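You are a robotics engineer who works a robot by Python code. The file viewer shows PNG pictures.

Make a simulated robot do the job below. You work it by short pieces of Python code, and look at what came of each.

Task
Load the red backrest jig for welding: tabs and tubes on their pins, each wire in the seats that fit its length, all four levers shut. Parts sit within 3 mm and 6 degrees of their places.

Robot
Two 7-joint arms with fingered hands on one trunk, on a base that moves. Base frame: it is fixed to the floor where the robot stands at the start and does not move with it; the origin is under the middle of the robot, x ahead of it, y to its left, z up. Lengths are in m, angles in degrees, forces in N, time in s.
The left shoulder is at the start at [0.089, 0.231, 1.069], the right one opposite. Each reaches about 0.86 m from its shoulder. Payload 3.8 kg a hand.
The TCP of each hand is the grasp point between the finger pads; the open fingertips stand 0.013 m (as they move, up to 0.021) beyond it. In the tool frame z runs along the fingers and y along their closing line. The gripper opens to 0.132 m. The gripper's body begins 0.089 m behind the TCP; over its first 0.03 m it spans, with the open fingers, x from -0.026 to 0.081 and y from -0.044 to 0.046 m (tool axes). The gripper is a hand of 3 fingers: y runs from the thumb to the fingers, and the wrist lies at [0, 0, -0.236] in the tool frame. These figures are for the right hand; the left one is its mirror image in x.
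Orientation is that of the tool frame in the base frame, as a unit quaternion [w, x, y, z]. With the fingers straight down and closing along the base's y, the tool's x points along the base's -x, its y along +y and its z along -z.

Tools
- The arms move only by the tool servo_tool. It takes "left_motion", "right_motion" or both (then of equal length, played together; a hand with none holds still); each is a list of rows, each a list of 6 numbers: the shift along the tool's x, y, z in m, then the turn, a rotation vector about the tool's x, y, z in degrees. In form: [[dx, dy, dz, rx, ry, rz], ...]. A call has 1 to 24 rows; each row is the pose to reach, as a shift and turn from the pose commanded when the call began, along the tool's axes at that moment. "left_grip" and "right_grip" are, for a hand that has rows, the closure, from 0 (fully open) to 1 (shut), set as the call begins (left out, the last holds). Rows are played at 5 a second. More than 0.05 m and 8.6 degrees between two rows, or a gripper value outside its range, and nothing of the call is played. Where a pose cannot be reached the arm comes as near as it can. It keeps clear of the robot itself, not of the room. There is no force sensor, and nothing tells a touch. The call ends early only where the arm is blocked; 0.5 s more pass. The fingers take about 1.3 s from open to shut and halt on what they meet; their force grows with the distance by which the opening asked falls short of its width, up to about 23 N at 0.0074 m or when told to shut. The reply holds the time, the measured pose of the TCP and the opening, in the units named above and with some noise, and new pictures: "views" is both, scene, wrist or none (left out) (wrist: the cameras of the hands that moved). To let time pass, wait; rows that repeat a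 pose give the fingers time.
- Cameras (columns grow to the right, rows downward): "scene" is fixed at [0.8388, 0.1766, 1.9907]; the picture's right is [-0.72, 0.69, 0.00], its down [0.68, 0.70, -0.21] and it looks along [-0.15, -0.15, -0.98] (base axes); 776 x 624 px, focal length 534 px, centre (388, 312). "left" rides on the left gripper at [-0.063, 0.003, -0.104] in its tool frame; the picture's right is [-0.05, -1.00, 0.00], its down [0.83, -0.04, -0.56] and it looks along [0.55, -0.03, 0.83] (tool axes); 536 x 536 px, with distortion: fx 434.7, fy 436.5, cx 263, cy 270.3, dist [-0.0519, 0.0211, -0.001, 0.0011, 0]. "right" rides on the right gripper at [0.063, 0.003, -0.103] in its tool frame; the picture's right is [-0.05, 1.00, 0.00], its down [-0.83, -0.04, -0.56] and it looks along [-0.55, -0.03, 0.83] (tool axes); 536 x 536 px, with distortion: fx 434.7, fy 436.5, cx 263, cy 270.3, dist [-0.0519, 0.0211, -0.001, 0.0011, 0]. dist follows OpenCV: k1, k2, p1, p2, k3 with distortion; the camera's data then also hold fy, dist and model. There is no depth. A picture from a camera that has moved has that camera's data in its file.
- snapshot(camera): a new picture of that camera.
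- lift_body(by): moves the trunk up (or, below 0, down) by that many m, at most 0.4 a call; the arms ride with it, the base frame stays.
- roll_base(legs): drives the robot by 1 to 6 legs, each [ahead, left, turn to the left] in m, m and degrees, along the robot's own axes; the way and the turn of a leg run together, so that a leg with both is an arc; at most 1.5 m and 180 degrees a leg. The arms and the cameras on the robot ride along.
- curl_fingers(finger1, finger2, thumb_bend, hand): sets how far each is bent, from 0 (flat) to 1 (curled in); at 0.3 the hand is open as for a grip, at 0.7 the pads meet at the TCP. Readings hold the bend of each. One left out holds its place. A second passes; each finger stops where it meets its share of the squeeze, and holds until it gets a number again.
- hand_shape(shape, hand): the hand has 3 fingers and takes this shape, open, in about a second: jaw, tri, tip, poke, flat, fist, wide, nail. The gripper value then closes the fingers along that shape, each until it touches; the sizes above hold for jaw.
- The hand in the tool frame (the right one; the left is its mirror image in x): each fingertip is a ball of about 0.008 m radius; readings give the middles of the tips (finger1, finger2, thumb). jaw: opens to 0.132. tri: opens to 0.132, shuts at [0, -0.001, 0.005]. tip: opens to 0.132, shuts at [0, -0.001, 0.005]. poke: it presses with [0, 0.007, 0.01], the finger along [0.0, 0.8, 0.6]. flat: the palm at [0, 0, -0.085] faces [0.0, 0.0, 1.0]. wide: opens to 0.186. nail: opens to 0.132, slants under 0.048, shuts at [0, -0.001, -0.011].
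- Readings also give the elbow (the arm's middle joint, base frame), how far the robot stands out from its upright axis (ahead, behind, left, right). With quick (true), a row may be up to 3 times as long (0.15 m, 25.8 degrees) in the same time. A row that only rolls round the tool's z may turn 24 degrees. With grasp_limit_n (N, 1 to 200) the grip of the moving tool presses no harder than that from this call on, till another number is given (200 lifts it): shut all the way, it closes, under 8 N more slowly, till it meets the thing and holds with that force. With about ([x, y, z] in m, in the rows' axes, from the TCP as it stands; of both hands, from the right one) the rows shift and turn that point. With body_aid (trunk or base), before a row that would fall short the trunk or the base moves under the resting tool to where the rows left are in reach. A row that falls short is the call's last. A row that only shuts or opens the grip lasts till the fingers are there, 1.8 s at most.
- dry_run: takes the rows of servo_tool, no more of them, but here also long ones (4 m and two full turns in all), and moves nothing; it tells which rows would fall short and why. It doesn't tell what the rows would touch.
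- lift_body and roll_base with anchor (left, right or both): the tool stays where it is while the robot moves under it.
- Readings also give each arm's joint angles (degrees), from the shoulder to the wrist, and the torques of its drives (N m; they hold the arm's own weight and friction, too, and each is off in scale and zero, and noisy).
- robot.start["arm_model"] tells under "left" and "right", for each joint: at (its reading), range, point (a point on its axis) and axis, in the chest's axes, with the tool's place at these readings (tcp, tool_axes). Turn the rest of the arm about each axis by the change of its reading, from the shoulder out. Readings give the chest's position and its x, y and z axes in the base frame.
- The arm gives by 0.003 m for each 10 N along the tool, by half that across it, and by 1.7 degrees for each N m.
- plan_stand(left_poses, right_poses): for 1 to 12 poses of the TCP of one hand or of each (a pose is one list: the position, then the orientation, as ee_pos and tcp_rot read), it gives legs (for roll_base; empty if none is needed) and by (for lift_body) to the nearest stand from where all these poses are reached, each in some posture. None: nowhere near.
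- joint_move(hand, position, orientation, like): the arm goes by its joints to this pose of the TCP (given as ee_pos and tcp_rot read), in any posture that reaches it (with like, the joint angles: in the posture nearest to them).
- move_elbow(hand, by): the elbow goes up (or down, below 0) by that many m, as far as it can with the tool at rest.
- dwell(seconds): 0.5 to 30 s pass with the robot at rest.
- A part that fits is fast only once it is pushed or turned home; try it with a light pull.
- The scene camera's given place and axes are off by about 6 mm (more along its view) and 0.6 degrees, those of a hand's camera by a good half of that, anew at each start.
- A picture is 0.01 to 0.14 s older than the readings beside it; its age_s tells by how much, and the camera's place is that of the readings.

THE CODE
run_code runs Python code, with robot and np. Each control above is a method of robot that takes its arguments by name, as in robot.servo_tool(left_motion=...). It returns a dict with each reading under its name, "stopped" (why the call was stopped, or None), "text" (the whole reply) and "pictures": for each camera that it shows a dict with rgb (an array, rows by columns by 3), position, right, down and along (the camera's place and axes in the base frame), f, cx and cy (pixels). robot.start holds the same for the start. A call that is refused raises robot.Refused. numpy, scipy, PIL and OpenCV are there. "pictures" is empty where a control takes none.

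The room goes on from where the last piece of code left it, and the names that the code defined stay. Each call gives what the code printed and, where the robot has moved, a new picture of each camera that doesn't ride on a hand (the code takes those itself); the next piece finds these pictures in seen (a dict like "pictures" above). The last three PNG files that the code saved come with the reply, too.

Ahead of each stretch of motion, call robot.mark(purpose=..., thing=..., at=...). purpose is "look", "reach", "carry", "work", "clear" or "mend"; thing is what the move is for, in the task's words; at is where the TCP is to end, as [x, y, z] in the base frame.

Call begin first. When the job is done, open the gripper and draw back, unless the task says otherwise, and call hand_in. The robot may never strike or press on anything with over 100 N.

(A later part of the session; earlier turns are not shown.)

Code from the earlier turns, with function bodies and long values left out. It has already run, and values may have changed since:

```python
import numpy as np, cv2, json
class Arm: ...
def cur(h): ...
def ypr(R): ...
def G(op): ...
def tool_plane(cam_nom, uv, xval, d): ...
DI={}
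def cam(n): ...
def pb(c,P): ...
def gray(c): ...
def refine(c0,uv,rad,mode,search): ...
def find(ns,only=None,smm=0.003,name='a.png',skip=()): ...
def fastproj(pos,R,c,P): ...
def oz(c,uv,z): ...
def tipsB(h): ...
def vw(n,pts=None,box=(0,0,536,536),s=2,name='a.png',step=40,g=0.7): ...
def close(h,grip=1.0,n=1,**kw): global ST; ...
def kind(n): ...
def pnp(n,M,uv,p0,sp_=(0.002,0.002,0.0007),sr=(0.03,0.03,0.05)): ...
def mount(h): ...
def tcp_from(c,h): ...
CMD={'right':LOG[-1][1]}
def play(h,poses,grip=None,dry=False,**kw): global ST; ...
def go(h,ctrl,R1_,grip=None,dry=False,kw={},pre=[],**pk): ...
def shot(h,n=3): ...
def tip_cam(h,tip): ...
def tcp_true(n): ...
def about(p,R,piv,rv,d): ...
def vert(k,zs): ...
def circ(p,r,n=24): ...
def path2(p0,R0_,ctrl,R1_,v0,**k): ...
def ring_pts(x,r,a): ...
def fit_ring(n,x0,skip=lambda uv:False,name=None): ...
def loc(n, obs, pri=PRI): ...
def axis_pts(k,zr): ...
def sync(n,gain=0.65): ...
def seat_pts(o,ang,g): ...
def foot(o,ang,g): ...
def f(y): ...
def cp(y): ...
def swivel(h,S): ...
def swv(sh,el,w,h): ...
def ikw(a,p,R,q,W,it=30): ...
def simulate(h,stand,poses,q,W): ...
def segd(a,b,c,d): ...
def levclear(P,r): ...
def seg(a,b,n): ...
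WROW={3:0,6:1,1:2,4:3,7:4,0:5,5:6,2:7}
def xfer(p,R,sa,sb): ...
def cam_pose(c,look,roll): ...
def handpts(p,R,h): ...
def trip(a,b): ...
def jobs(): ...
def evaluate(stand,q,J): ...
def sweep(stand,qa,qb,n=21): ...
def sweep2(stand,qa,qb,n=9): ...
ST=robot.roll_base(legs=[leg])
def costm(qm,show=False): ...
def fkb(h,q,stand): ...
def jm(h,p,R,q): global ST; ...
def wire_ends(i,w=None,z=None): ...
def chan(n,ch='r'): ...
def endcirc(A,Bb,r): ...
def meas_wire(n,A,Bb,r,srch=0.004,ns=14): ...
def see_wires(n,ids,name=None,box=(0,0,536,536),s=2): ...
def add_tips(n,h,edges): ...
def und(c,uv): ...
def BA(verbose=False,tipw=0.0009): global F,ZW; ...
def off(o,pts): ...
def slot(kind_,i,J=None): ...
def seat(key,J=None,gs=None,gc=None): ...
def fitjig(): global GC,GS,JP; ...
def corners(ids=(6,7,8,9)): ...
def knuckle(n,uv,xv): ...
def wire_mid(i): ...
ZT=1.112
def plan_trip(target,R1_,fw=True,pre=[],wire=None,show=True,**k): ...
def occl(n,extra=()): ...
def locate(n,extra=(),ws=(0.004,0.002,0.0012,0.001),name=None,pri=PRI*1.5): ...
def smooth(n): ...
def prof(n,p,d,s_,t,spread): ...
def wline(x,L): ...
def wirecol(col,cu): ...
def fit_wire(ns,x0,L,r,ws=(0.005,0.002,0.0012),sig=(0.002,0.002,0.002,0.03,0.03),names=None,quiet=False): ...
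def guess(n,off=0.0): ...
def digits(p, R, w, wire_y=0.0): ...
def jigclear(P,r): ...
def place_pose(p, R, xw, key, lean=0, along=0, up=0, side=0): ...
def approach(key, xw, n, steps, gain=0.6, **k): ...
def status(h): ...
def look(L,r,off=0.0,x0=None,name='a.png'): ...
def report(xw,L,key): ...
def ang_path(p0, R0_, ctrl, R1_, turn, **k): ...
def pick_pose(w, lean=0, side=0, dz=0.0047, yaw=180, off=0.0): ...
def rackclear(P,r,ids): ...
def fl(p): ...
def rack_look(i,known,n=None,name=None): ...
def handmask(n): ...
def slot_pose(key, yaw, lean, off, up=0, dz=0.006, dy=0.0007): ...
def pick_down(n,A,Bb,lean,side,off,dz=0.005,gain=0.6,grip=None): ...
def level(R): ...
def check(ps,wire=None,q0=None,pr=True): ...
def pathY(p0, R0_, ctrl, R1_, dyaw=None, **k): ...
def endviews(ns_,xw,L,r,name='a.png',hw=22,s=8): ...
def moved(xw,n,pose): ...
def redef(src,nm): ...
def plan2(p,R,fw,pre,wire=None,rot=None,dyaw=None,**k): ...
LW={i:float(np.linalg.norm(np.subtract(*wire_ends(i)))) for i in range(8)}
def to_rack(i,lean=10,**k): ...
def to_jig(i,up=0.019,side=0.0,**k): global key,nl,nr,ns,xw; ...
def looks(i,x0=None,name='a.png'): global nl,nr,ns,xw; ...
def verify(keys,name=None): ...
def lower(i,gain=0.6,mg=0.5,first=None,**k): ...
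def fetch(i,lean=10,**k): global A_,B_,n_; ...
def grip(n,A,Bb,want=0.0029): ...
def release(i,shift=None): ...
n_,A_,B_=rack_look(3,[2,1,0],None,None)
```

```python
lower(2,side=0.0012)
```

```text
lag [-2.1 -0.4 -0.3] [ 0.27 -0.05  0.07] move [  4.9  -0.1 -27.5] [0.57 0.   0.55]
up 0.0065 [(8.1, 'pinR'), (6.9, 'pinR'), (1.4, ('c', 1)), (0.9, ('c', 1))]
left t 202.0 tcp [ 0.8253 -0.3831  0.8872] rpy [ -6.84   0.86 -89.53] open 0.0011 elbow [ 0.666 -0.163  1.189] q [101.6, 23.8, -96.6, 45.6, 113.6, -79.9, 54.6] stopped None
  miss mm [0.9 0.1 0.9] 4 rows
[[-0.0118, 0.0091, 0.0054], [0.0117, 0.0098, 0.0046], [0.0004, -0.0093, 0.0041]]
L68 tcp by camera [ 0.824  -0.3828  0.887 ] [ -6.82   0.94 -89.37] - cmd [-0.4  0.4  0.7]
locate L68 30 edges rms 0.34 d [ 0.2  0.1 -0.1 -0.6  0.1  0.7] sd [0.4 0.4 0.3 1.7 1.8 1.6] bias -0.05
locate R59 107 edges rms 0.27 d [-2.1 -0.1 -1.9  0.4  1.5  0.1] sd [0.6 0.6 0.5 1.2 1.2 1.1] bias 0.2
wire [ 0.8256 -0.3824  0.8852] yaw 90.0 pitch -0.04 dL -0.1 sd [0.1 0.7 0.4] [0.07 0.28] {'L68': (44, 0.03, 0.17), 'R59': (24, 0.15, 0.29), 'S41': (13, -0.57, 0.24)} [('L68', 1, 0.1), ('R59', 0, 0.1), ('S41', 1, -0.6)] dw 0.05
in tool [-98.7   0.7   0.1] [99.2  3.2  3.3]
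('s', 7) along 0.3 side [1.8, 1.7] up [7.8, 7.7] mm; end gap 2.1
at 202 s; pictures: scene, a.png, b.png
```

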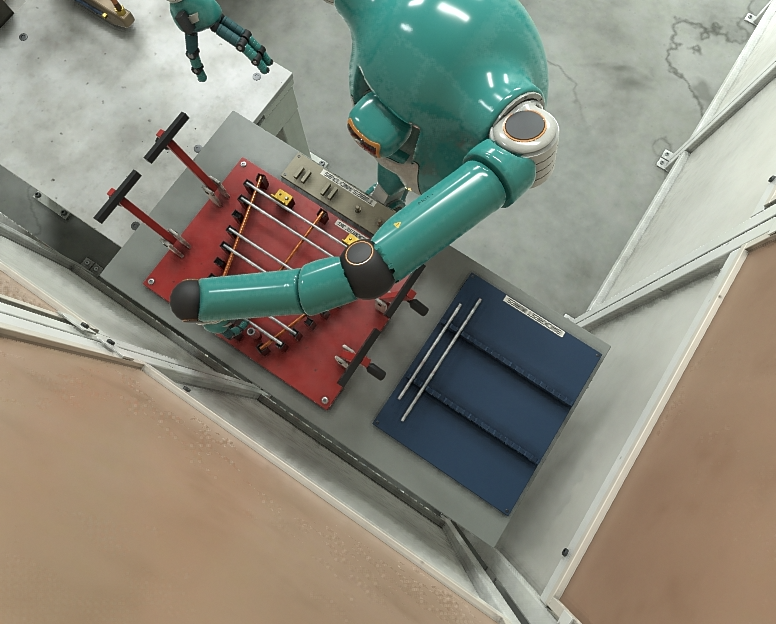

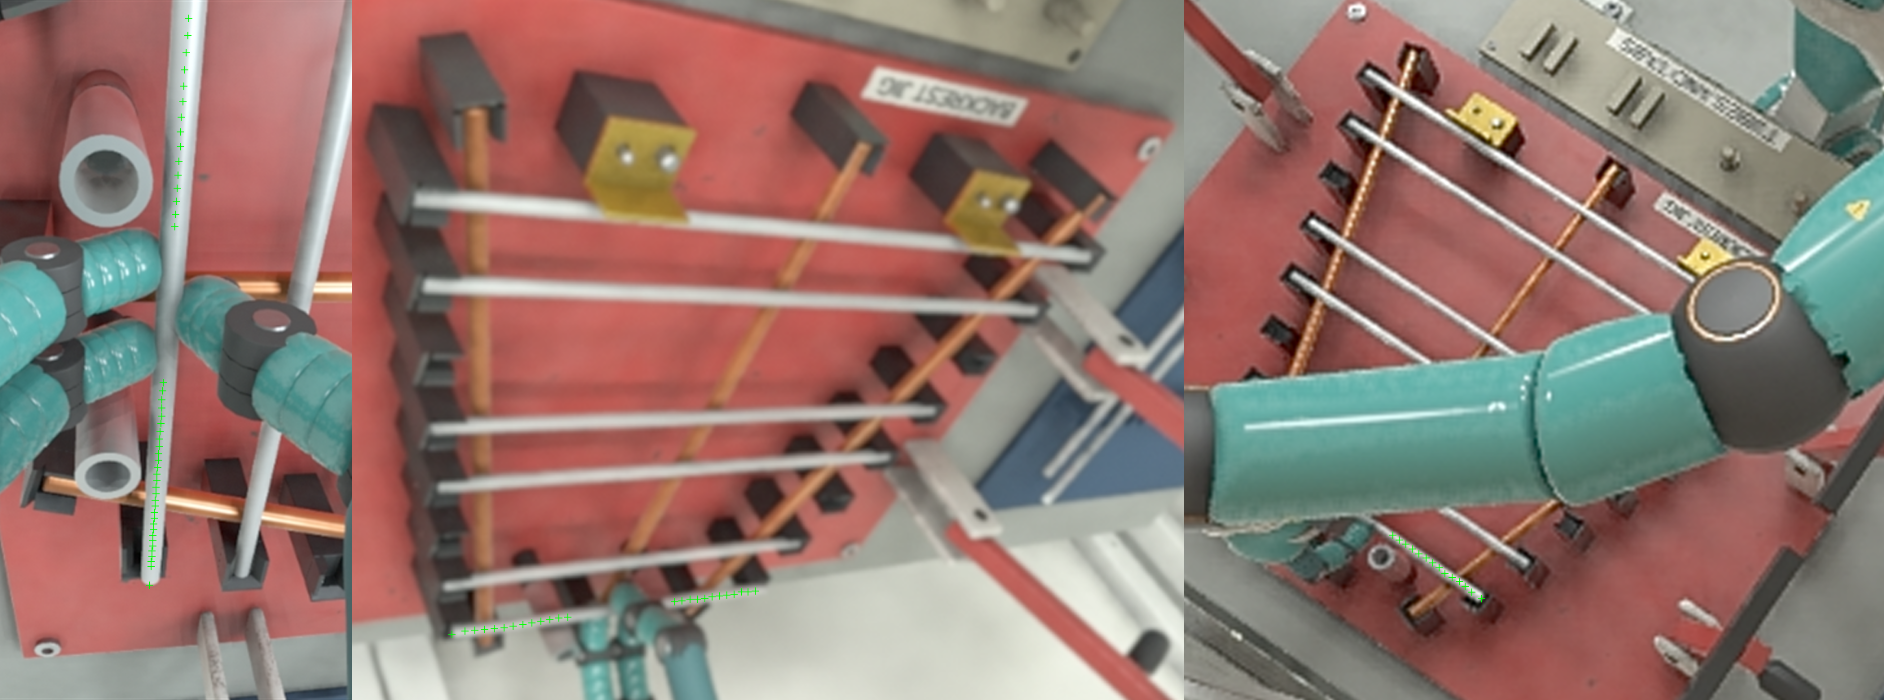

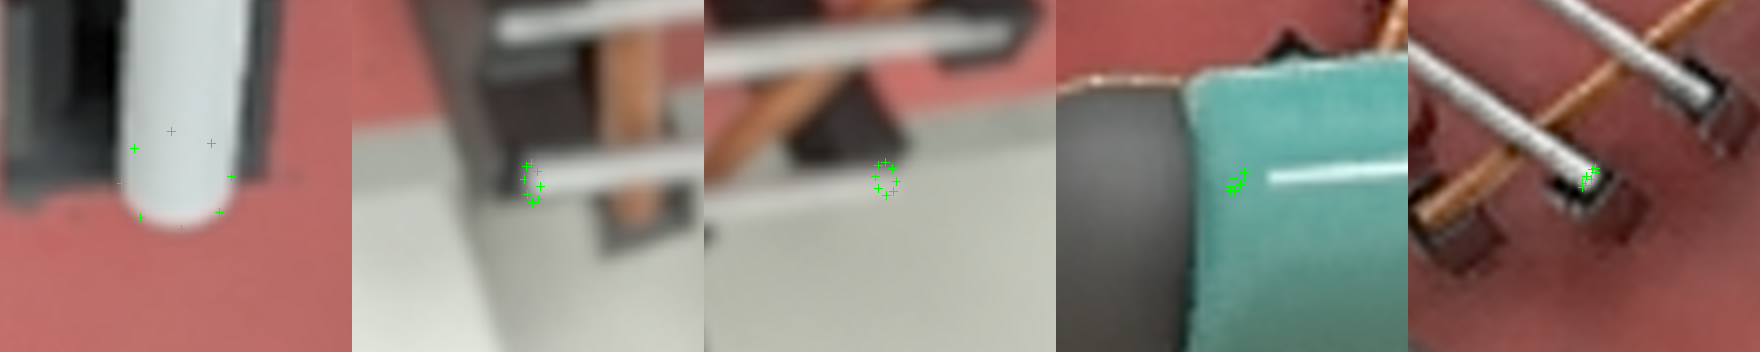

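```python
release(2,[0.001,0,-0.0008])
```

```text
left t 203.1 tcp [ 0.8271 -0.3828  0.8867] rpy [ -6.91   0.95 -89.46] open 0.0126 elbow [ 0.667 -0.167  1.188] q [101.5, 23.4, -96.5, 44.6, 113.6, -80.1, 54.0] stopped None
  miss mm [1.6 0.4 1.2] 3 rows
[[-0.0118, 0.014, 0.0039], [0.0114, 0.0142, 0.0042], [-0.0001, -0.0146, 0.0035]]
L69 tcp by camera [ 0.8276 -0.3827  0.8876] [ -6.82   0.87 -89.53] - cmd [2.2 0.5 2.1]
locate L69 33 edges rms 0.37 d [ 1.3 -0.4  1.2 -0.1  0.7 -0.1] sd [0.4 0.4 0.3 1.8 1.8 1.6] bias -0.08
locate R60 109 edges rms 0.29 d [-2.2 -0.2 -1.8  0.6  1.5  0.2] sd [0.6 0.6 0.5 1.2 1.1 1.1] bias 0.21
wire [ 0.8279 -0.382   0.8784] yaw 90.36 pitch -0.38 dL -0.6 sd [0.1 0.8 0.4] [0.09 0.3 ] {'L69': (56, 0.04, 0.76), 'R60': (25, 0.13, 0.37), 'S42': (13, -0.45, 0.33)} [('L69', 1, 0.2), ('R60', 0, 0.3), ('S42', 1, -0.2)] dw -0.02
in tool [-98.6   2.3   5.7] [99.3  3.3 10. ]
('s', 7) along 0.7 side [-1.1, 0.0] up [1.6, 0.3] mm; end gap 2.1
at 203 s; pictures: scene, a.png, b.png
```

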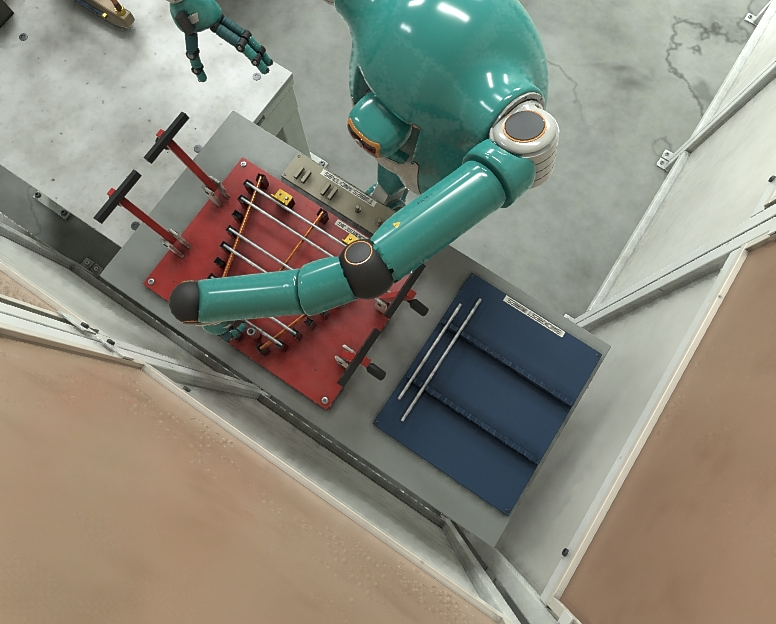

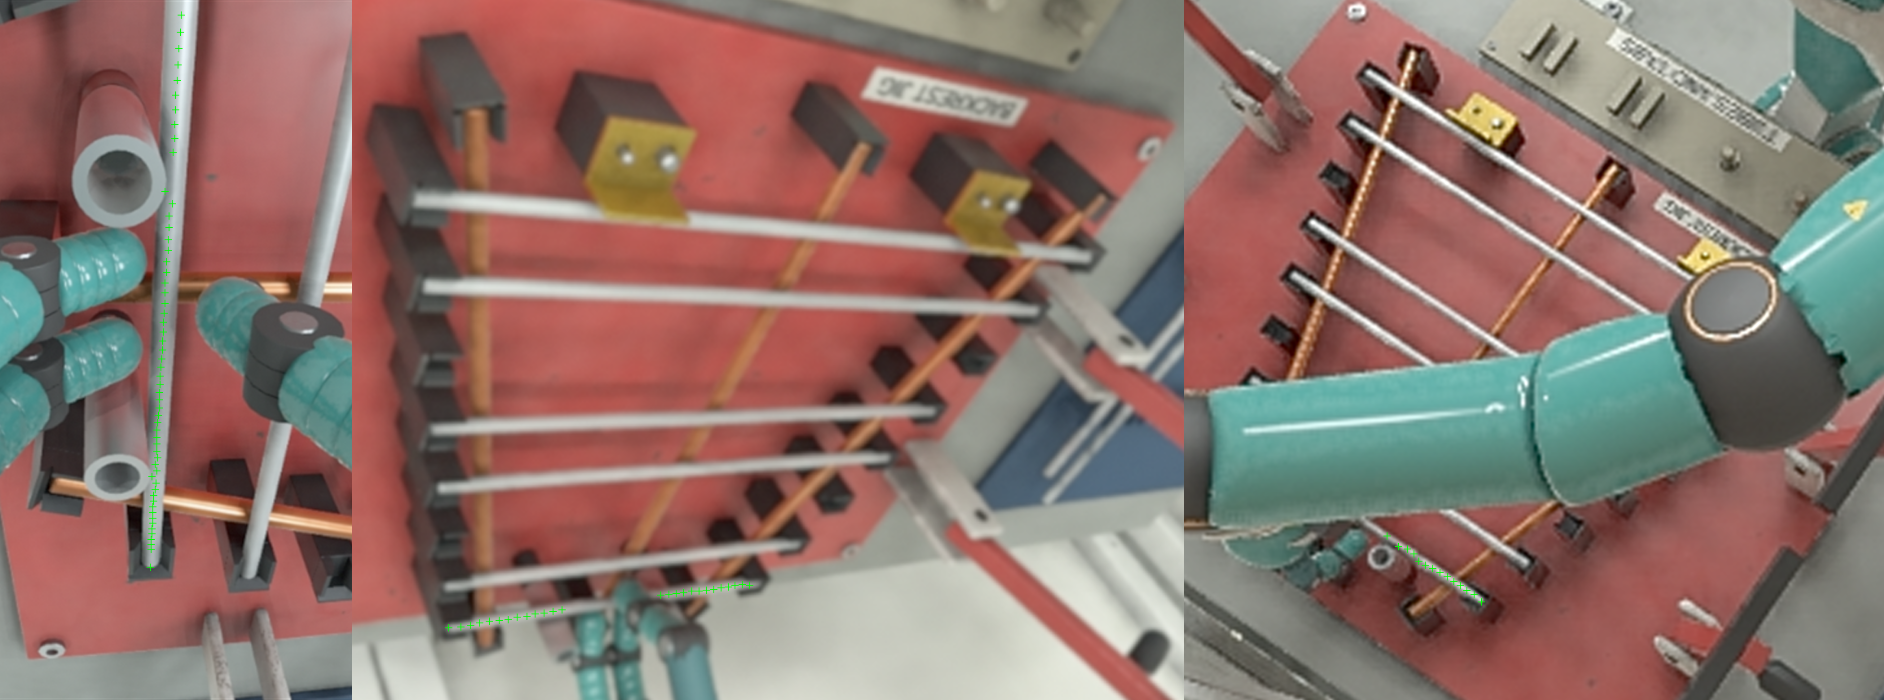

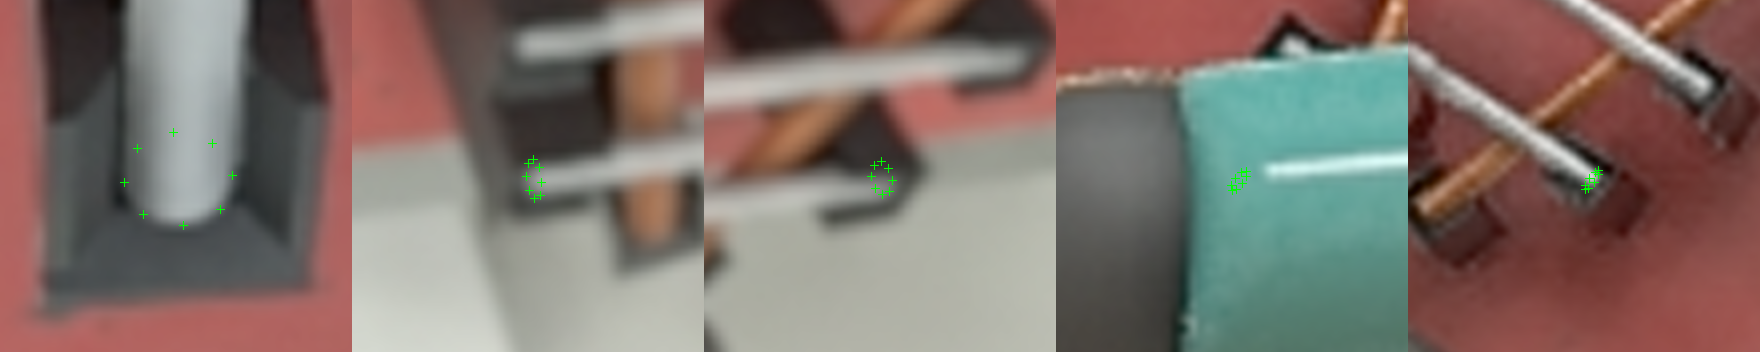

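```python
def trip(a,b):
    a=np.array(a);b=np.array(b);fw=a[1]>b[1];r,j=(a,b) if fw else (b,a)
    um=max(0.70,min(j[0],0.75))
    c=[r,r+[0,0.006,0.05],[r[0]+0.012,0.055,1.02],[0.70,0.03,ZT+0.022],[um,-0.28,ZT+0.02],[j[0],j[1],1.06],j]
    return c[1:] if fw else c[::-1][1:]
pc,Rc_=CMD['left'];q=np.array(ST['left_joint angles'])
for i in(1,0):
    p,R=pick_pose(wire_mid(i),13,0,0.003);tgt=p-R[:,2]*0.021
    pre=[(pc-Rc_[:,2]*0.007,Rc_)]
    ps=pre+pathY(pre[-1][0],Rc_,trip(pre[-1][0],tgt),R,rot=(0.12,0.8),vmax=0.049,acc=0.02,vend=0.007,wmax=8.4)
    o=check(ps,None,q);q=o[-1][0]
    if i==1: print([(a.round(3),jigclear(*digits(a,b,0.0125))) for a,b in ps[:4]])
    pc,Rc_=slot_pose(('s',WROW[i]),270,-7,0,0.022,dz=0.002,dy=0)
    pre=[(p+[0,0,0.007],R)]
    ps=pre+pathY(pre[-1][0],R,trip(pre[-1][0],pc),Rc_,rot=(0.3,0.87),vmax=0.049,acc=0.02,vend=0.007,wmax=8.4)
    print('   ',end='');o=check(ps,(0,LW[i]),q);q=o[-1][0]
```

```text
22 rows err 0.0003 arm 0.066 hand 0.036 wire 1 head 1 wire-wall 1 wall 0.065 marg 19 step 0.0473 8.14 end q [  91.  111. -110.  124.  102.  -48.  -52.]
[(array([ 0.826, -0.383,  0.892]), (4.1, ('s', 7))), (array([ 0.826, -0.383,  0.909]), (7.9, 'pinR')), (array([ 0.825, -0.382,  0.944]), (32.9, 'pinL')), (array([ 0.822, -0.377,  0.991]), (77.7, 'pinL'))]
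   23 rows err 0.0002 arm 0.096 hand 0.036 wire 0.043 head 0.114 wire-wall 0.314 wall 0.065 marg 19 step 0.0473 8.13 end q [ 110.   37. -100.   98.  109.  -65.   92.]
21 rows err 0.0002 arm 0.078 hand 0.013 wire 1 head 1 wire-wall 1 wall 0.065 marg 17 step 0.0489 8.4 end q [  92.  107. -109.  127.   98.  -48.  -45.]
   23 rows err 0.0003 arm 0.07 hand 0.013 wire 0.046 head 0.179 wire-wall 0.315 wall 0.066 marg 17 step 0.0476 8.17 end q [106.  34. -98.  74. 113. -73.  71.]
at 203 s; pictures: none, as the robot has not moved
```

```python
fetch(1,12,rot=(0.12,0.8))
```

```text
22 rows err 0.0003 arm 0.066 hand 0.036 wire 1 head 1 wire-wall 1 wall 0.066 marg 19 step 0.0473 8.14 end q [  91.  110. -109.  125.  100.  -49.  -51.]
left t 207.8 tcp [0.6623 0.0146 0.8746] rpy [  12.02    0.04 -179.68] open 0.0133 elbow [0.468 0.224 1.268] q [90.3, 109.5, -108.2, 124.0, 100.6, -49.0, -50.4] stopped None
  miss mm [ 1.  -1.6 -0.4] 22 rows
L70 tcp by camera [0.6635 0.0148 0.8752] [  12.03    0.02 -179.89] - cmd [ 2.3 -1.4  0.1]
L70 cam d [ 1.2  0.1  0.1  0.   0.6 -0.4] wire d [ 0.1 -0.5  0. ] others [ 0.1 -0.2 -0. ] {1: (24, 0.13), 0: (10, 0.46)} [0.]
 wire in tool [-157.2   -0.    22.9] [152.5   0.6  23.1]
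lag [ 2.3 -0.2 -0.1] move [ -2.3  -3.7 -19.7] [ 0.01  0.02 -0.13]
left t 208.9 tcp [0.6627 0.0116 0.8553] rpy [  12.14    0.04 -179.79] open 0.0133 elbow [0.48  0.221 1.26 ] q [87.9, 106.8, -109.3, 123.5, 98.1, -45.3, -48.5] stopped None
  miss mm [ 1.5 -0.7  0. ] 4 rows
L71 tcp by camera [0.6616 0.0106 0.854 ] [  12.12   -0.01 -179.72] - cmd [ 0.3 -1.7 -1.3]
L71 cam d [ 1.3 -0.   0.1  0.1  0.4 -0.2] wire d [-0.3 -0.4  0. ] others [ 0.  -0.1  0. ] {1: (23, 0.18), 0: (8, 0.52)} []
 wire in tool [-155.1    0.4    1.2] [154.6   1.5   1.3]
at 209 s; pictures: scene, a.png
```

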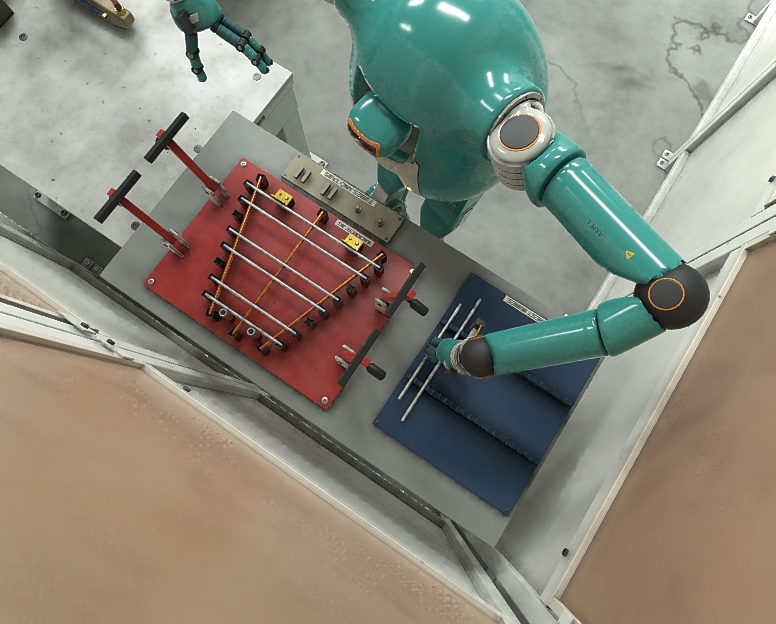

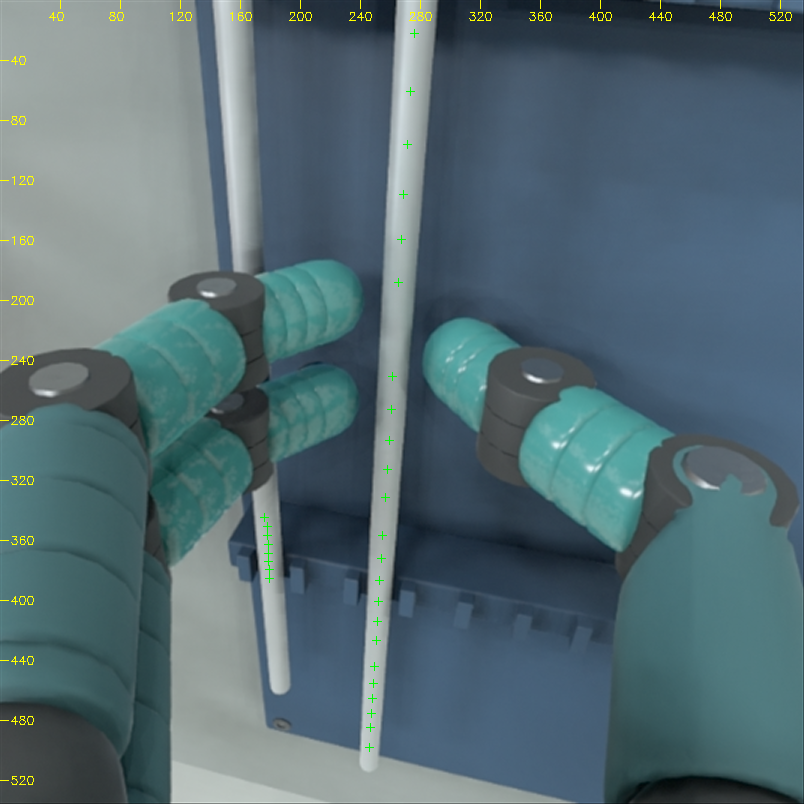

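```python
grip(n_,A_,B_,0.0022)
to_jig(1,up=0.02,side=0.001,rot=(0.3,0.87))
```

```text
left t 210.0 tcp [0.6627 0.0104 0.8549] rpy [  12.14    0.04 -179.79] open 0.0027 elbow [0.478 0.222 1.26 ] q [87.9, 107.0, -109.2, 123.6, 98.1, -45.4, -48.5] stopped None
  miss mm [ 1.4 -2.1 -1.3] 3 rows
[[-0.0123, 0.0089, 0.0054], [0.0118, 0.008, 0.0053], [-0.0003, -0.011, 0.0038]] 0.0027
23 rows err 0.0002 arm 0.094 hand 0.036 wire 0.043 head 0.113 wire-wall 0.314 wall 0.066 marg 19 step 0.0476 8.17 end q [109.  37. -99.  98. 108. -66.  92.]
left t 215.1 tcp [ 0.6488 -0.3838  0.9002] rpy [ -6.84   0.09 -90.06] open 0.002 elbow [ 0.668 -0.116  1.267] q [112.4, 35.7, -103.5, 97.5, 111.5, -62.4, 90.4] stopped None
  miss mm [ 0.9 -1.   0.6] 23 rows
[[-0.0123, 0.0089, 0.0054], [0.0118, 0.008, 0.0053], [0.0002, -0.0107, 0.0036]]
L72 tcp by camera [ 0.6475 -0.3849  0.8995] [ -6.86   0.08 -90.06] - cmd [-0.5 -2.1 -0.1]
L73 tcp by camera [ 0.6475 -0.3849  0.8995] [ -6.86   0.08 -90.06] - cmd [-0.5 -2.1 -0.1]
locate L73 39 edges rms 0.48 d [ 0.6  1.4 -0.6 -1.4 -0.6 -1.8] sd [0.5 0.4 0.4 1.6 1.7 1.5] bias -0.12
locate R61 88 edges rms 0.25 d [-2.  -0.2 -2.   0.3  1.1  0.1] sd [0.6 0.6 0.5 1.3 1.2 1.1] bias 0.14
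wire [ 0.6476 -0.3841  0.8986] yaw 90.28 pitch 0.01 dL 0.2 sd [0.1 0.6 0.3] [0.06 0.15] {'L73': (41, -0.0, 0.15), 'R61': (23, 0.05, 0.31)} [('L73', 1, 0.0), ('R61', 0, -0.0), ('R61', 1, -0.5)] dw 0.07
in tool [-154.9    1.4    1.7] [154.8  -0.    2.8]
('s', 2) along -1.2 side [-0.6, 0.8] up [21.1, 21.1] mm; end gap 2.8
at 215 s; pictures: scene, a.png, b.png
```

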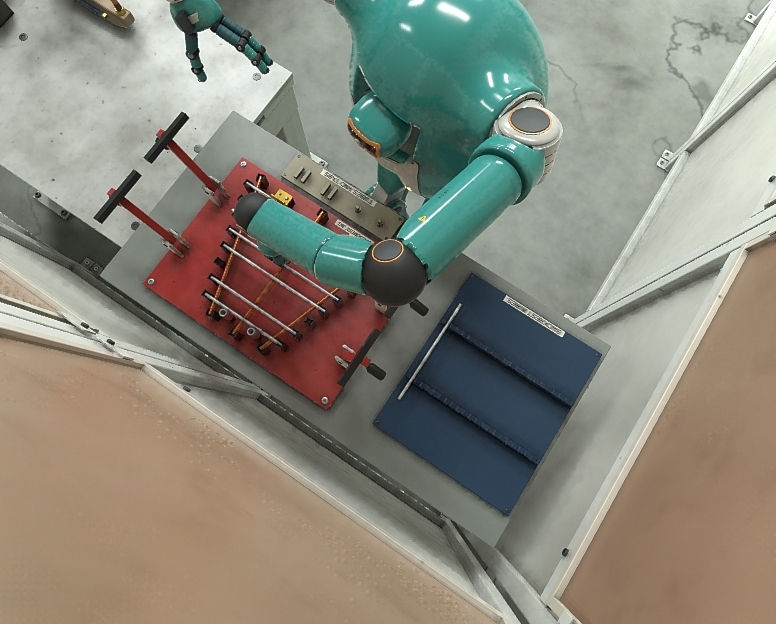

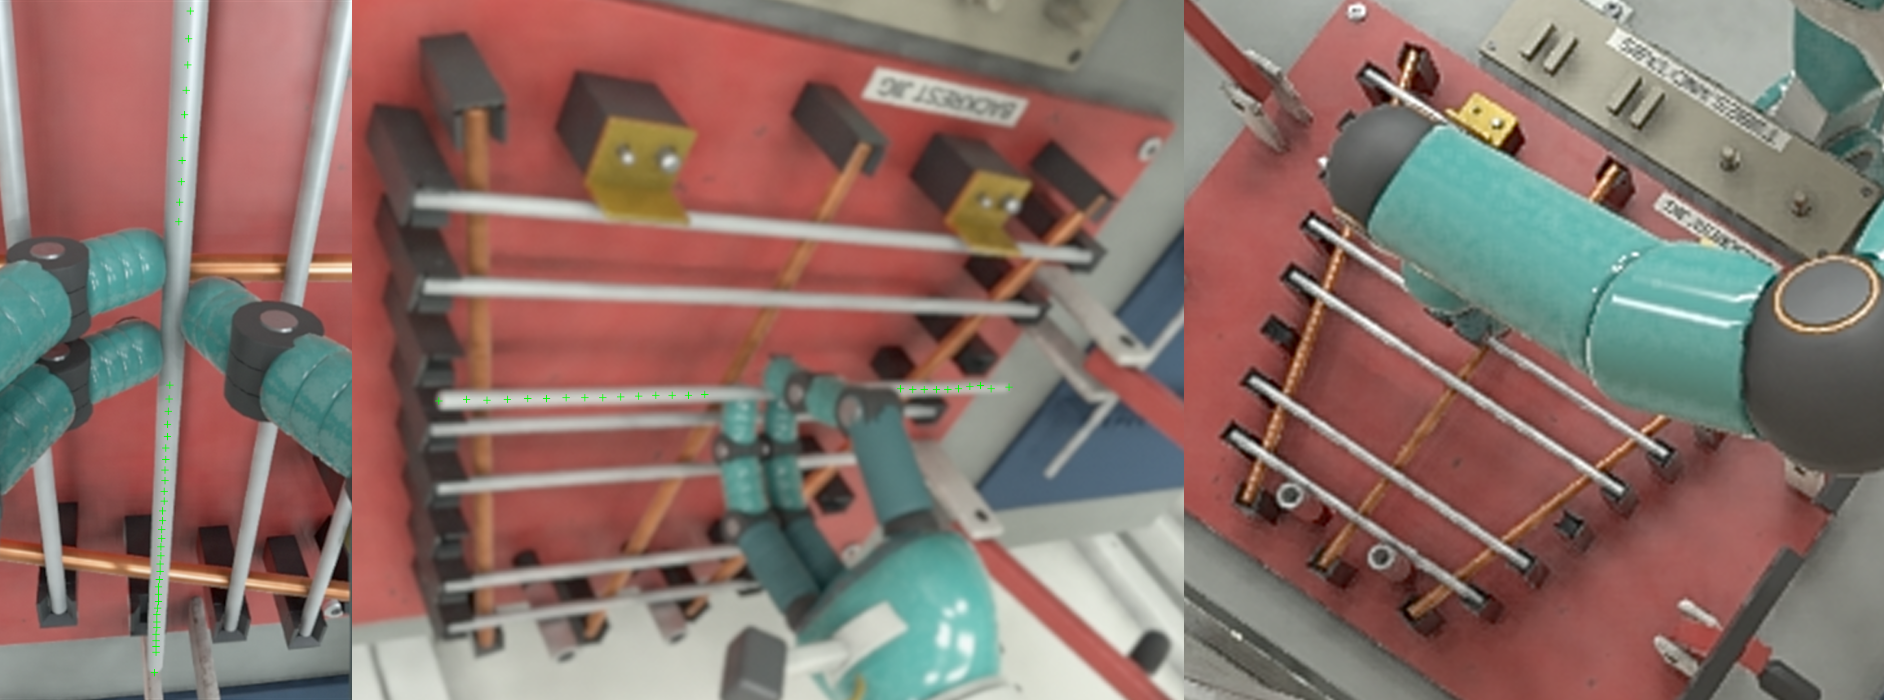

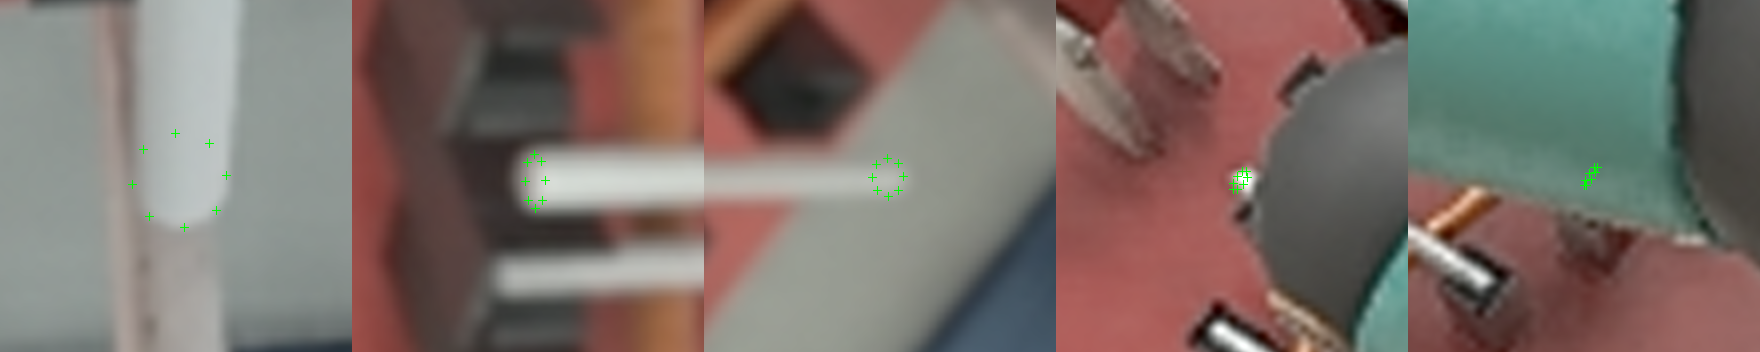

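```python
lower(1)
```

```text
lag [-0.8 -1.2  1.3] [ 0.18 -0.22 -0.01] move [  0.1   1.2 -21.1] [-0.01 -0.   -0.25]
up 0.006 [(13.6, ('c', 1)), (5.5, ('c', 1)), (1.0, ('c', 1)), (0.5, ('c', 1))]
left t 216.0 tcp [ 0.6482 -0.384   0.8858] rpy [ -6.84   0.09 -90.15] open 0.002 elbow [ 0.67  -0.117  1.258] q [111.0, 35.0, -104.1, 97.2, 110.0, -61.3, 90.8] stopped None
  miss mm [ 0.9 -1.2 -0. ] 4 rows
[[-0.0123, 0.0089, 0.0054], [0.0118, 0.008, 0.0053], [0.0002, -0.0107, 0.0036]]
L74 tcp by camera [ 0.6478 -0.3836  0.8861] [ -6.72   0.02 -90.12] - cmd [ 0.5 -0.8  0.3]
locate L74 35 edges rms 0.26 d [ 1.1  1.6  0.4 -0.7  0.2 -0.6] sd [0.5 0.5 0.6 1.8 1.7 1.6] bias -0.04
locate R62 86 edges rms 0.3 d [-2.1 -0.3 -1.8  0.3  1.3  0.4] sd [0.6 0.6 0.5 1.3 1.2 1.1] bias 0.13
wire [ 0.6472 -0.3829  0.8849] yaw 90.2 pitch -0.07 dL -0.0 sd [0.1 0.6 0.3] [0.06 0.14] {'L74': (40, -0.02, 0.14), 'R62': (22, 0.0, 0.18)} [('L74', 1, -0.1), ('R62', 0, -0.0), ('R62', 1, 0.2), ('S44', 0, 0.1)] dw 0.06
in tool [-155.7    1.5    1.4] [153.9   0.    2.3]
('s', 2) along -0.1 side [0.0, 1.0] up [7.6, 7.2] mm; end gap 2.8
at 216 s; pictures: scene, a.png, b.png
```

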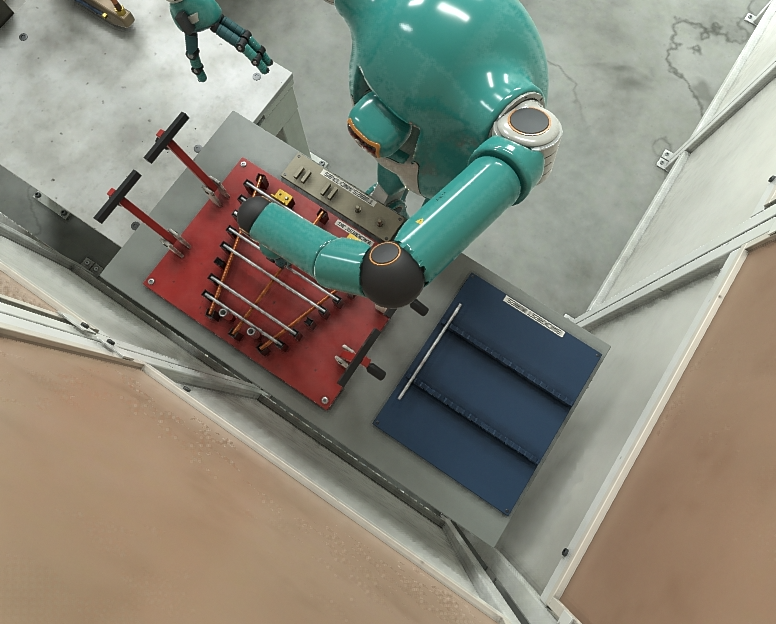

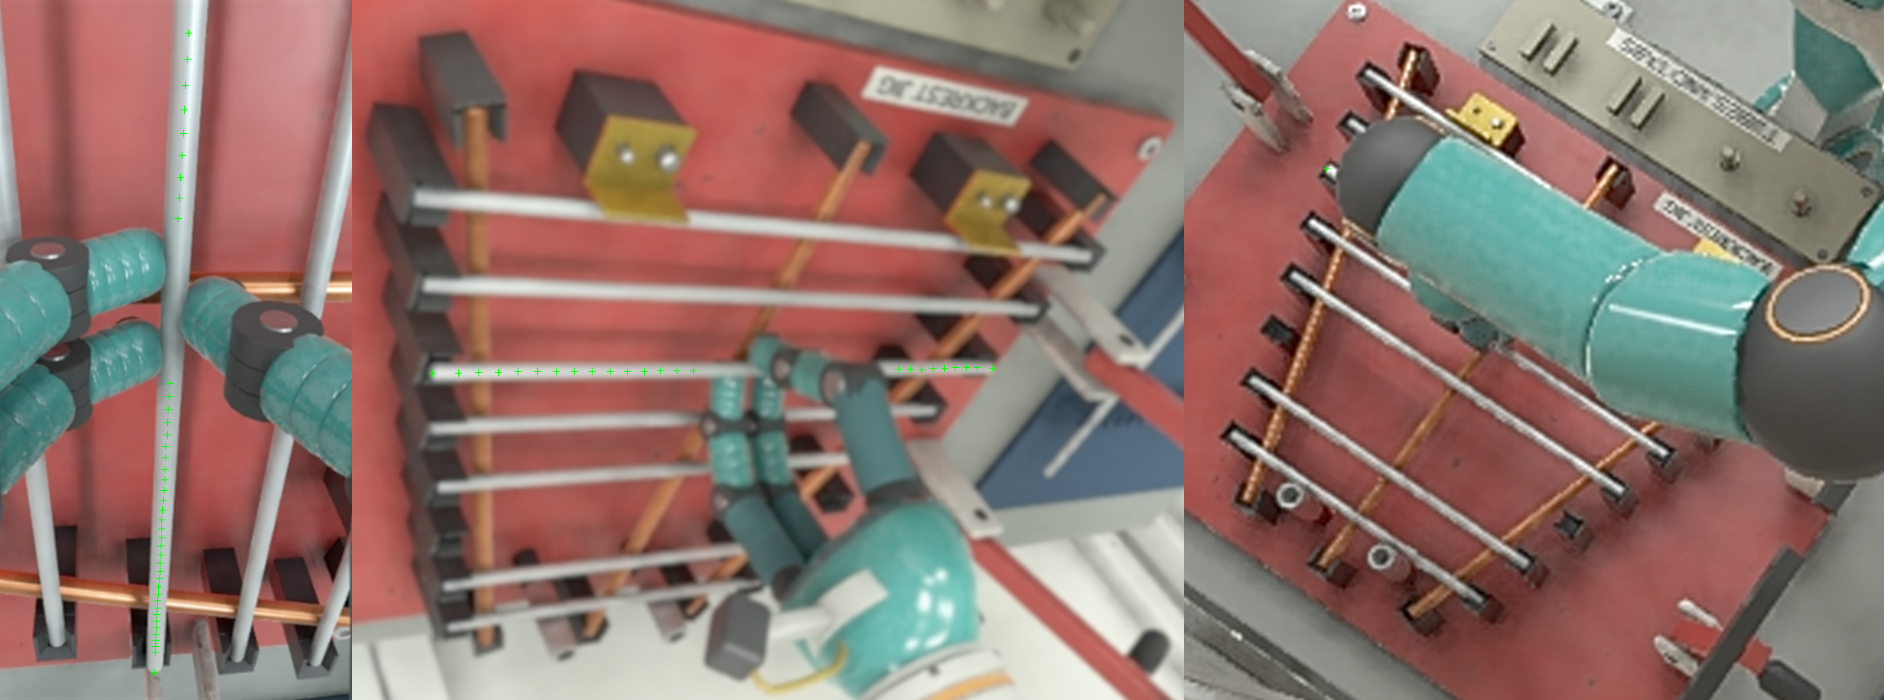

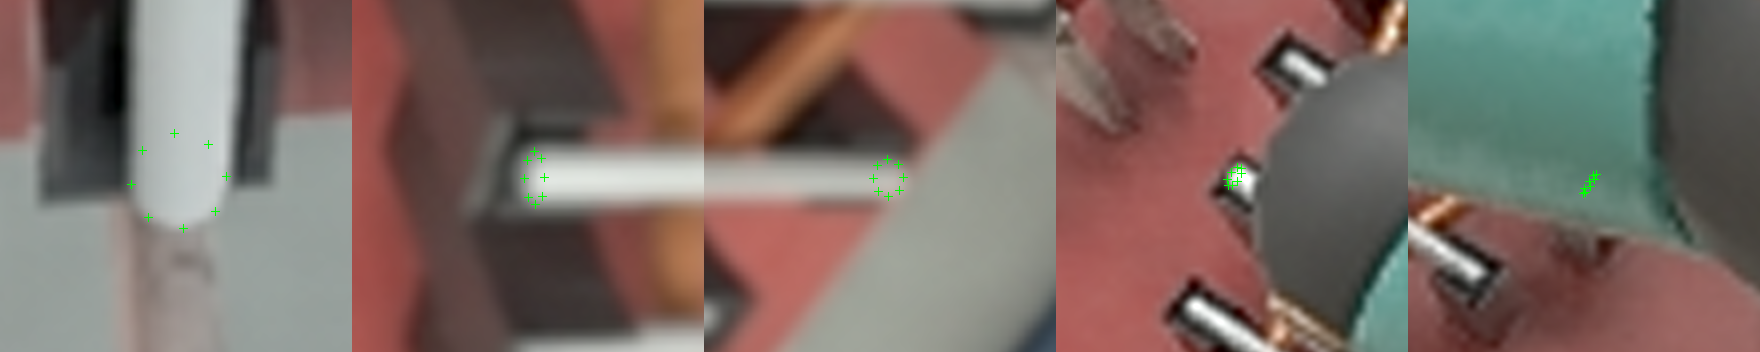

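```python
release(1)
def trip(a,b):
    a=np.array(a);b=np.array(b);fw=a[1]>b[1];r,j=(a,b) if fw else (b,a)
    um=max(0.70,min(j[0],0.75))
    c=[r,r+[0,0.012,0.04],[r[0]+0.015,0.062,0.99],[0.70,0.04,ZT+0.03],[um,-0.28,ZT+0.02],[j[0],j[1],1.06],j]
    return c[1:] if fw else c[::-1][1:]
for lean in(15,20):
    pc,Rc_=CMD['left'];q=np.array(ST['left_joint angles'])
    p,R=pick_pose(wire_mid(0),lean,0,0.003);tgt=p-R[:,2]*0.021
    pre=[(pc-Rc_[:,2]*0.007,Rc_)]
    ps=pre+pathY(pre[-1][0],Rc_,trip(pre[-1][0],tgt),R,rot=(0.12,0.8),vmax=0.049,acc=0.02,vend=0.007,wmax=8.4)
    o=check(ps,None,q);q=o[-1][0]
    print([round(float(levclear(*handpts(a,b,'left'))),3) for a,b in ps[8:]+[(p,R)]])
    pc,Rc_=slot_pose(('s',5),270,-7,0,0.022,dz=0.002,dy=0)
    pre=[(p+[0,0,0.007],R)]
    ps=pre+pathY(pre[-1][0],R,trip(pre[-1][0],pc),Rc_,rot=(0.3,0.87),vmax=0.049,acc=0.02,vend=0.007,wmax=8.4)
    print('   ',end='');o=check(ps,(0,LW[0]),q);print([a.round(3) for a,b in ps[:4]])
```

```text
left t 217.2 tcp [ 0.6481 -0.3849  0.886 ] rpy [ -6.77  -0.   -90.14] open 0.0132 elbow [ 0.667 -0.116  1.257] q [110.9, 35.0, -104.1, 97.1, 110.0, -61.3, 90.7] stopped None
 tips [[-0.0121, 0.0129, 0.0045], [0.0119, 0.0122, 0.0047], [0.0002, -0.015, 0.0028]]
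L75 tcp by camera [ 0.6488 -0.3836  0.8871] [ -6.82   0.09 -90.08] - cmd [ 1.5 -0.9  1.3]
locate L75 38 edges rms 0.33 d [ 1.5  0.3  2.   0.4  0.1 -0.8] sd [0.5 0.5 0.6 1.8 1.7 1.6] bias -0.02
locate R63 84 edges rms 0.34 d [-2.  -0.3 -1.9  0.3  1.2  0.2] sd [0.6 0.7 0.6 1.3 1.2 1.1] bias 0.16
wire [ 0.6477 -0.3823  0.878 ] yaw 90.1 pitch -0.12 dL -0.2 sd [0.1 0.7 0.3] [0.06 0.16] {'L75': (50, 0.01, 0.17), 'R63': (23, -0.06, 0.18)} [('L75', 1, -0.0), ('R63', 0, 0.2), ('R63', 1, 0.1), ('S45', 0, -0.4)] dw 0.01
in tool [-154.7    1.9    7.1] [154.9   1.2   8.2]
('s', 2) along 0.5 side [-0.2, 0.2] up [0.8, 0.2] mm; end gap 2.8
22 rows err 0.0002 arm 0.086 hand 0.019 wire 1 head 1 wire-wall 1 wall 0.063 marg 18 step 0.0475 8.15 end q [  97.  108. -115.  126.  101.  -46.  -48.]
[0.104, 0.074, 0.056, 0.048, 0.056, 0.078, 0.104, 0.106, 0.087, 0.06, 0.03, 0.025, 0.019, 0.022, 0.03]
   23 rows err 0.0002 arm 0.077 hand 0.02 wire 0.05 head 0.18 wire-wall 0.308 wall 0.063 marg 18 step 0.048 8.24 end q [ 108.   33. -102.   74.  116.  -71.   70.]
[array([ 0.661, -0.018,  0.862]), array([ 0.661, -0.013,  0.878]), array([0.663, 0.003, 0.91 ]), array([0.669, 0.03 , 0.949])]
22 rows err 0.0002 arm 0.102 hand 0.028 wire 1 head 1 wire-wall 1 wall 0.062 marg 20 step 0.0477 8.19 end q [  98.  110. -118.  124.  109.  -43.  -58.]
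[0.104, 0.074, 0.055, 0.049, 0.056, 0.078, 0.104, 0.108, 0.088, 0.066, 0.036, 0.03, 0.028, 0.029, 0.037]
   23 rows err 0.0002 arm 0.089 hand 0.027 wire 0.05 head 0.18 wire-wall 0.308 wall 0.061 marg 20 step 0.0482 8.29 end q [ 108.   33. -102.   74.  116.  -70.   70.]
[array([ 0.661, -0.018,  0.862]), array([ 0.661, -0.012,  0.878]), array([0.663, 0.004, 0.91 ]), array([0.669, 0.031, 0.95 ])]
at 217 s; pictures: scene, a.png, b.png
```

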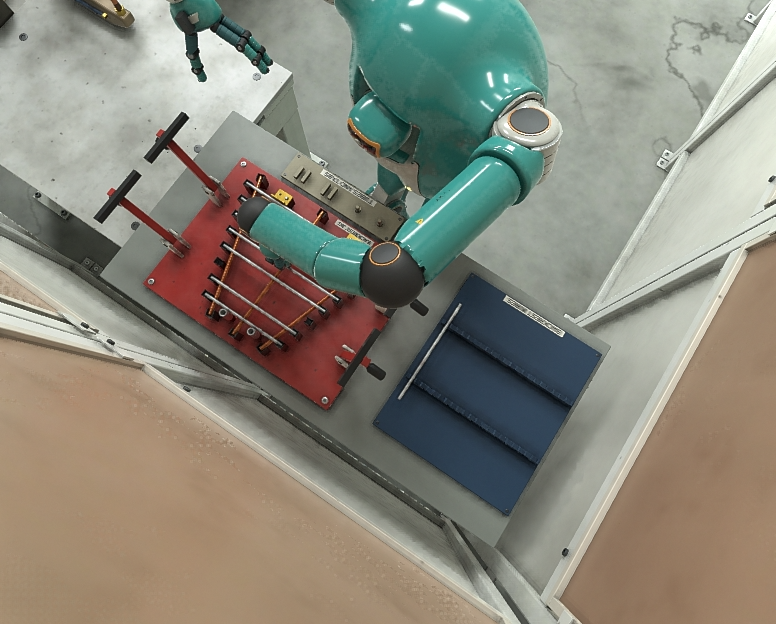

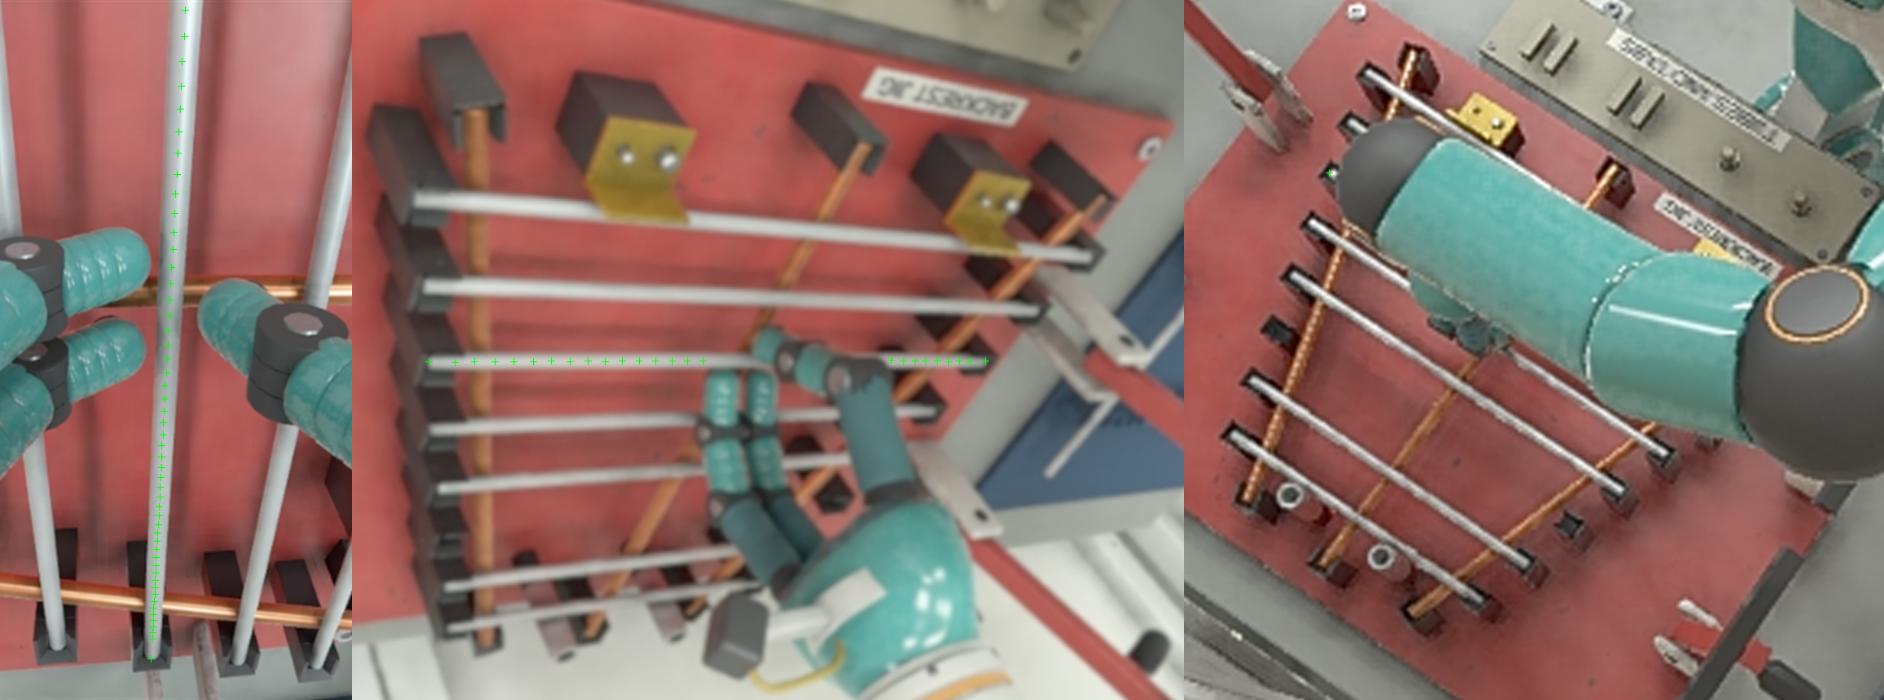

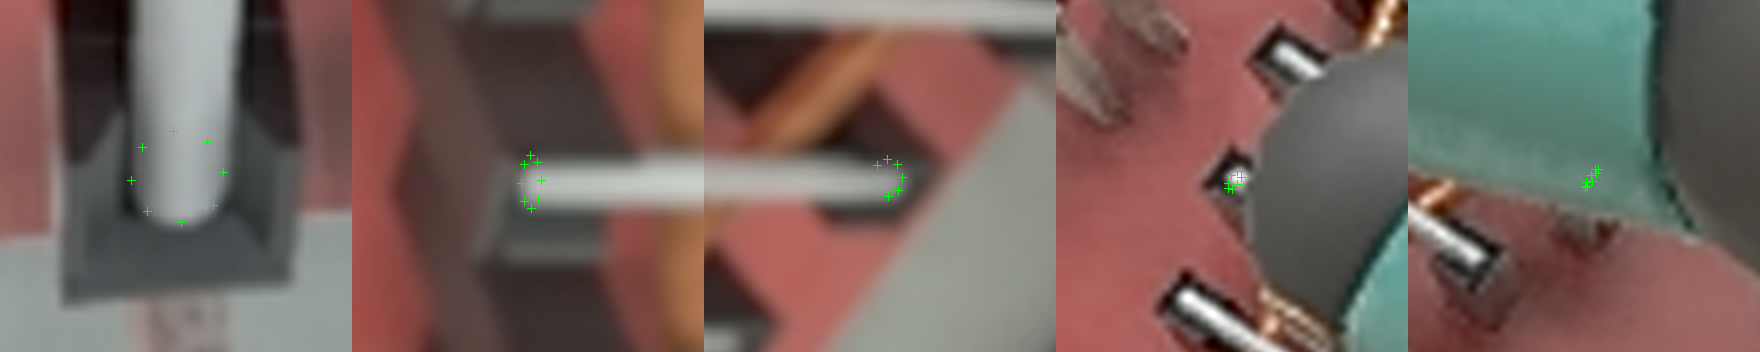

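```python
i=0;p0,R0_=CMD['left'];p,R=pick_pose(wire_mid(i),18,0.0008,0.0028);tgt=p-R[:,2]*0.021
ps=plan2(tgt,R,False,[(p0-R0_[:,2]*0.007,R0_)],rot=(0.12,0.8),vmax=0.049,acc=0.02,vend=0.007,wmax=8.4);assert len(ps)<=24
robot.mark(purpose='reach',thing='steel wire, 241 mm long',at=fl(p))
play('left',ps)
def last_look():
    n=shot('left');DI[n]=np.array([0.0011,0.0005,0,-0.0003,-0.0001,0.0005]);A,Bb=wire_ends(0);d=Bb-A
    x=fit_wire([n],np.r_[(A+Bb)/2,np.arctan2(d[1],d[0]),0],LW[0],0.003,sig=(0.001,0.002,0.0002,0.01,0.001),names='a.png')
    A,Bb=wline(x,LW[0]);p,R=tcp_true(n);print(' wire in tool',(R.T@(A-p)*1000).round(1),(R.T@(Bb-p)*1000).round(1));vw(n,[A,Bb],name='b.png',s=1.5);return n,A,Bb
n_,A_,B_=last_look()
```

```text
22 rows err 0.0003 arm 0.098 hand 0.025 wire 1 head 1 wire-wall 1 wall 0.062 marg 19 step 0.0476 8.17 end q [  98.  109. -117.  124.  106.  -44.  -54.]
left t 222.0 tcp [ 0.6606 -0.0113  0.8726] rpy [  18.15   -0.14 -179.97] open 0.0121 elbow [0.474 0.225 1.267] q [94.4, 108.4, -114.2, 124.1, 106.0, -43.5, -54.4] stopped None
  miss mm [-0.2 -0.6 -2.6] 22 rows
L76 tcp by camera [ 0.6593 -0.0129  0.8729] [  18.28   -0.27 -179.99] - cmd [-1.5 -2.3 -2.3]
wire [ 0.6615 -0.02    0.8526] yaw 0.11 pitch 0.0 dL 0.2 sd [0.8 0.1 0.2] [0.08 0.06] {'L76': (54, 0.02, 0.14)} [('L76', 1, -0.1)] dw 0.11
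 wire in tool [-118.7    1.6   22.4] [122.6   1.4  21.2]
at 222 s; pictures: scene, a.png, b.png
```

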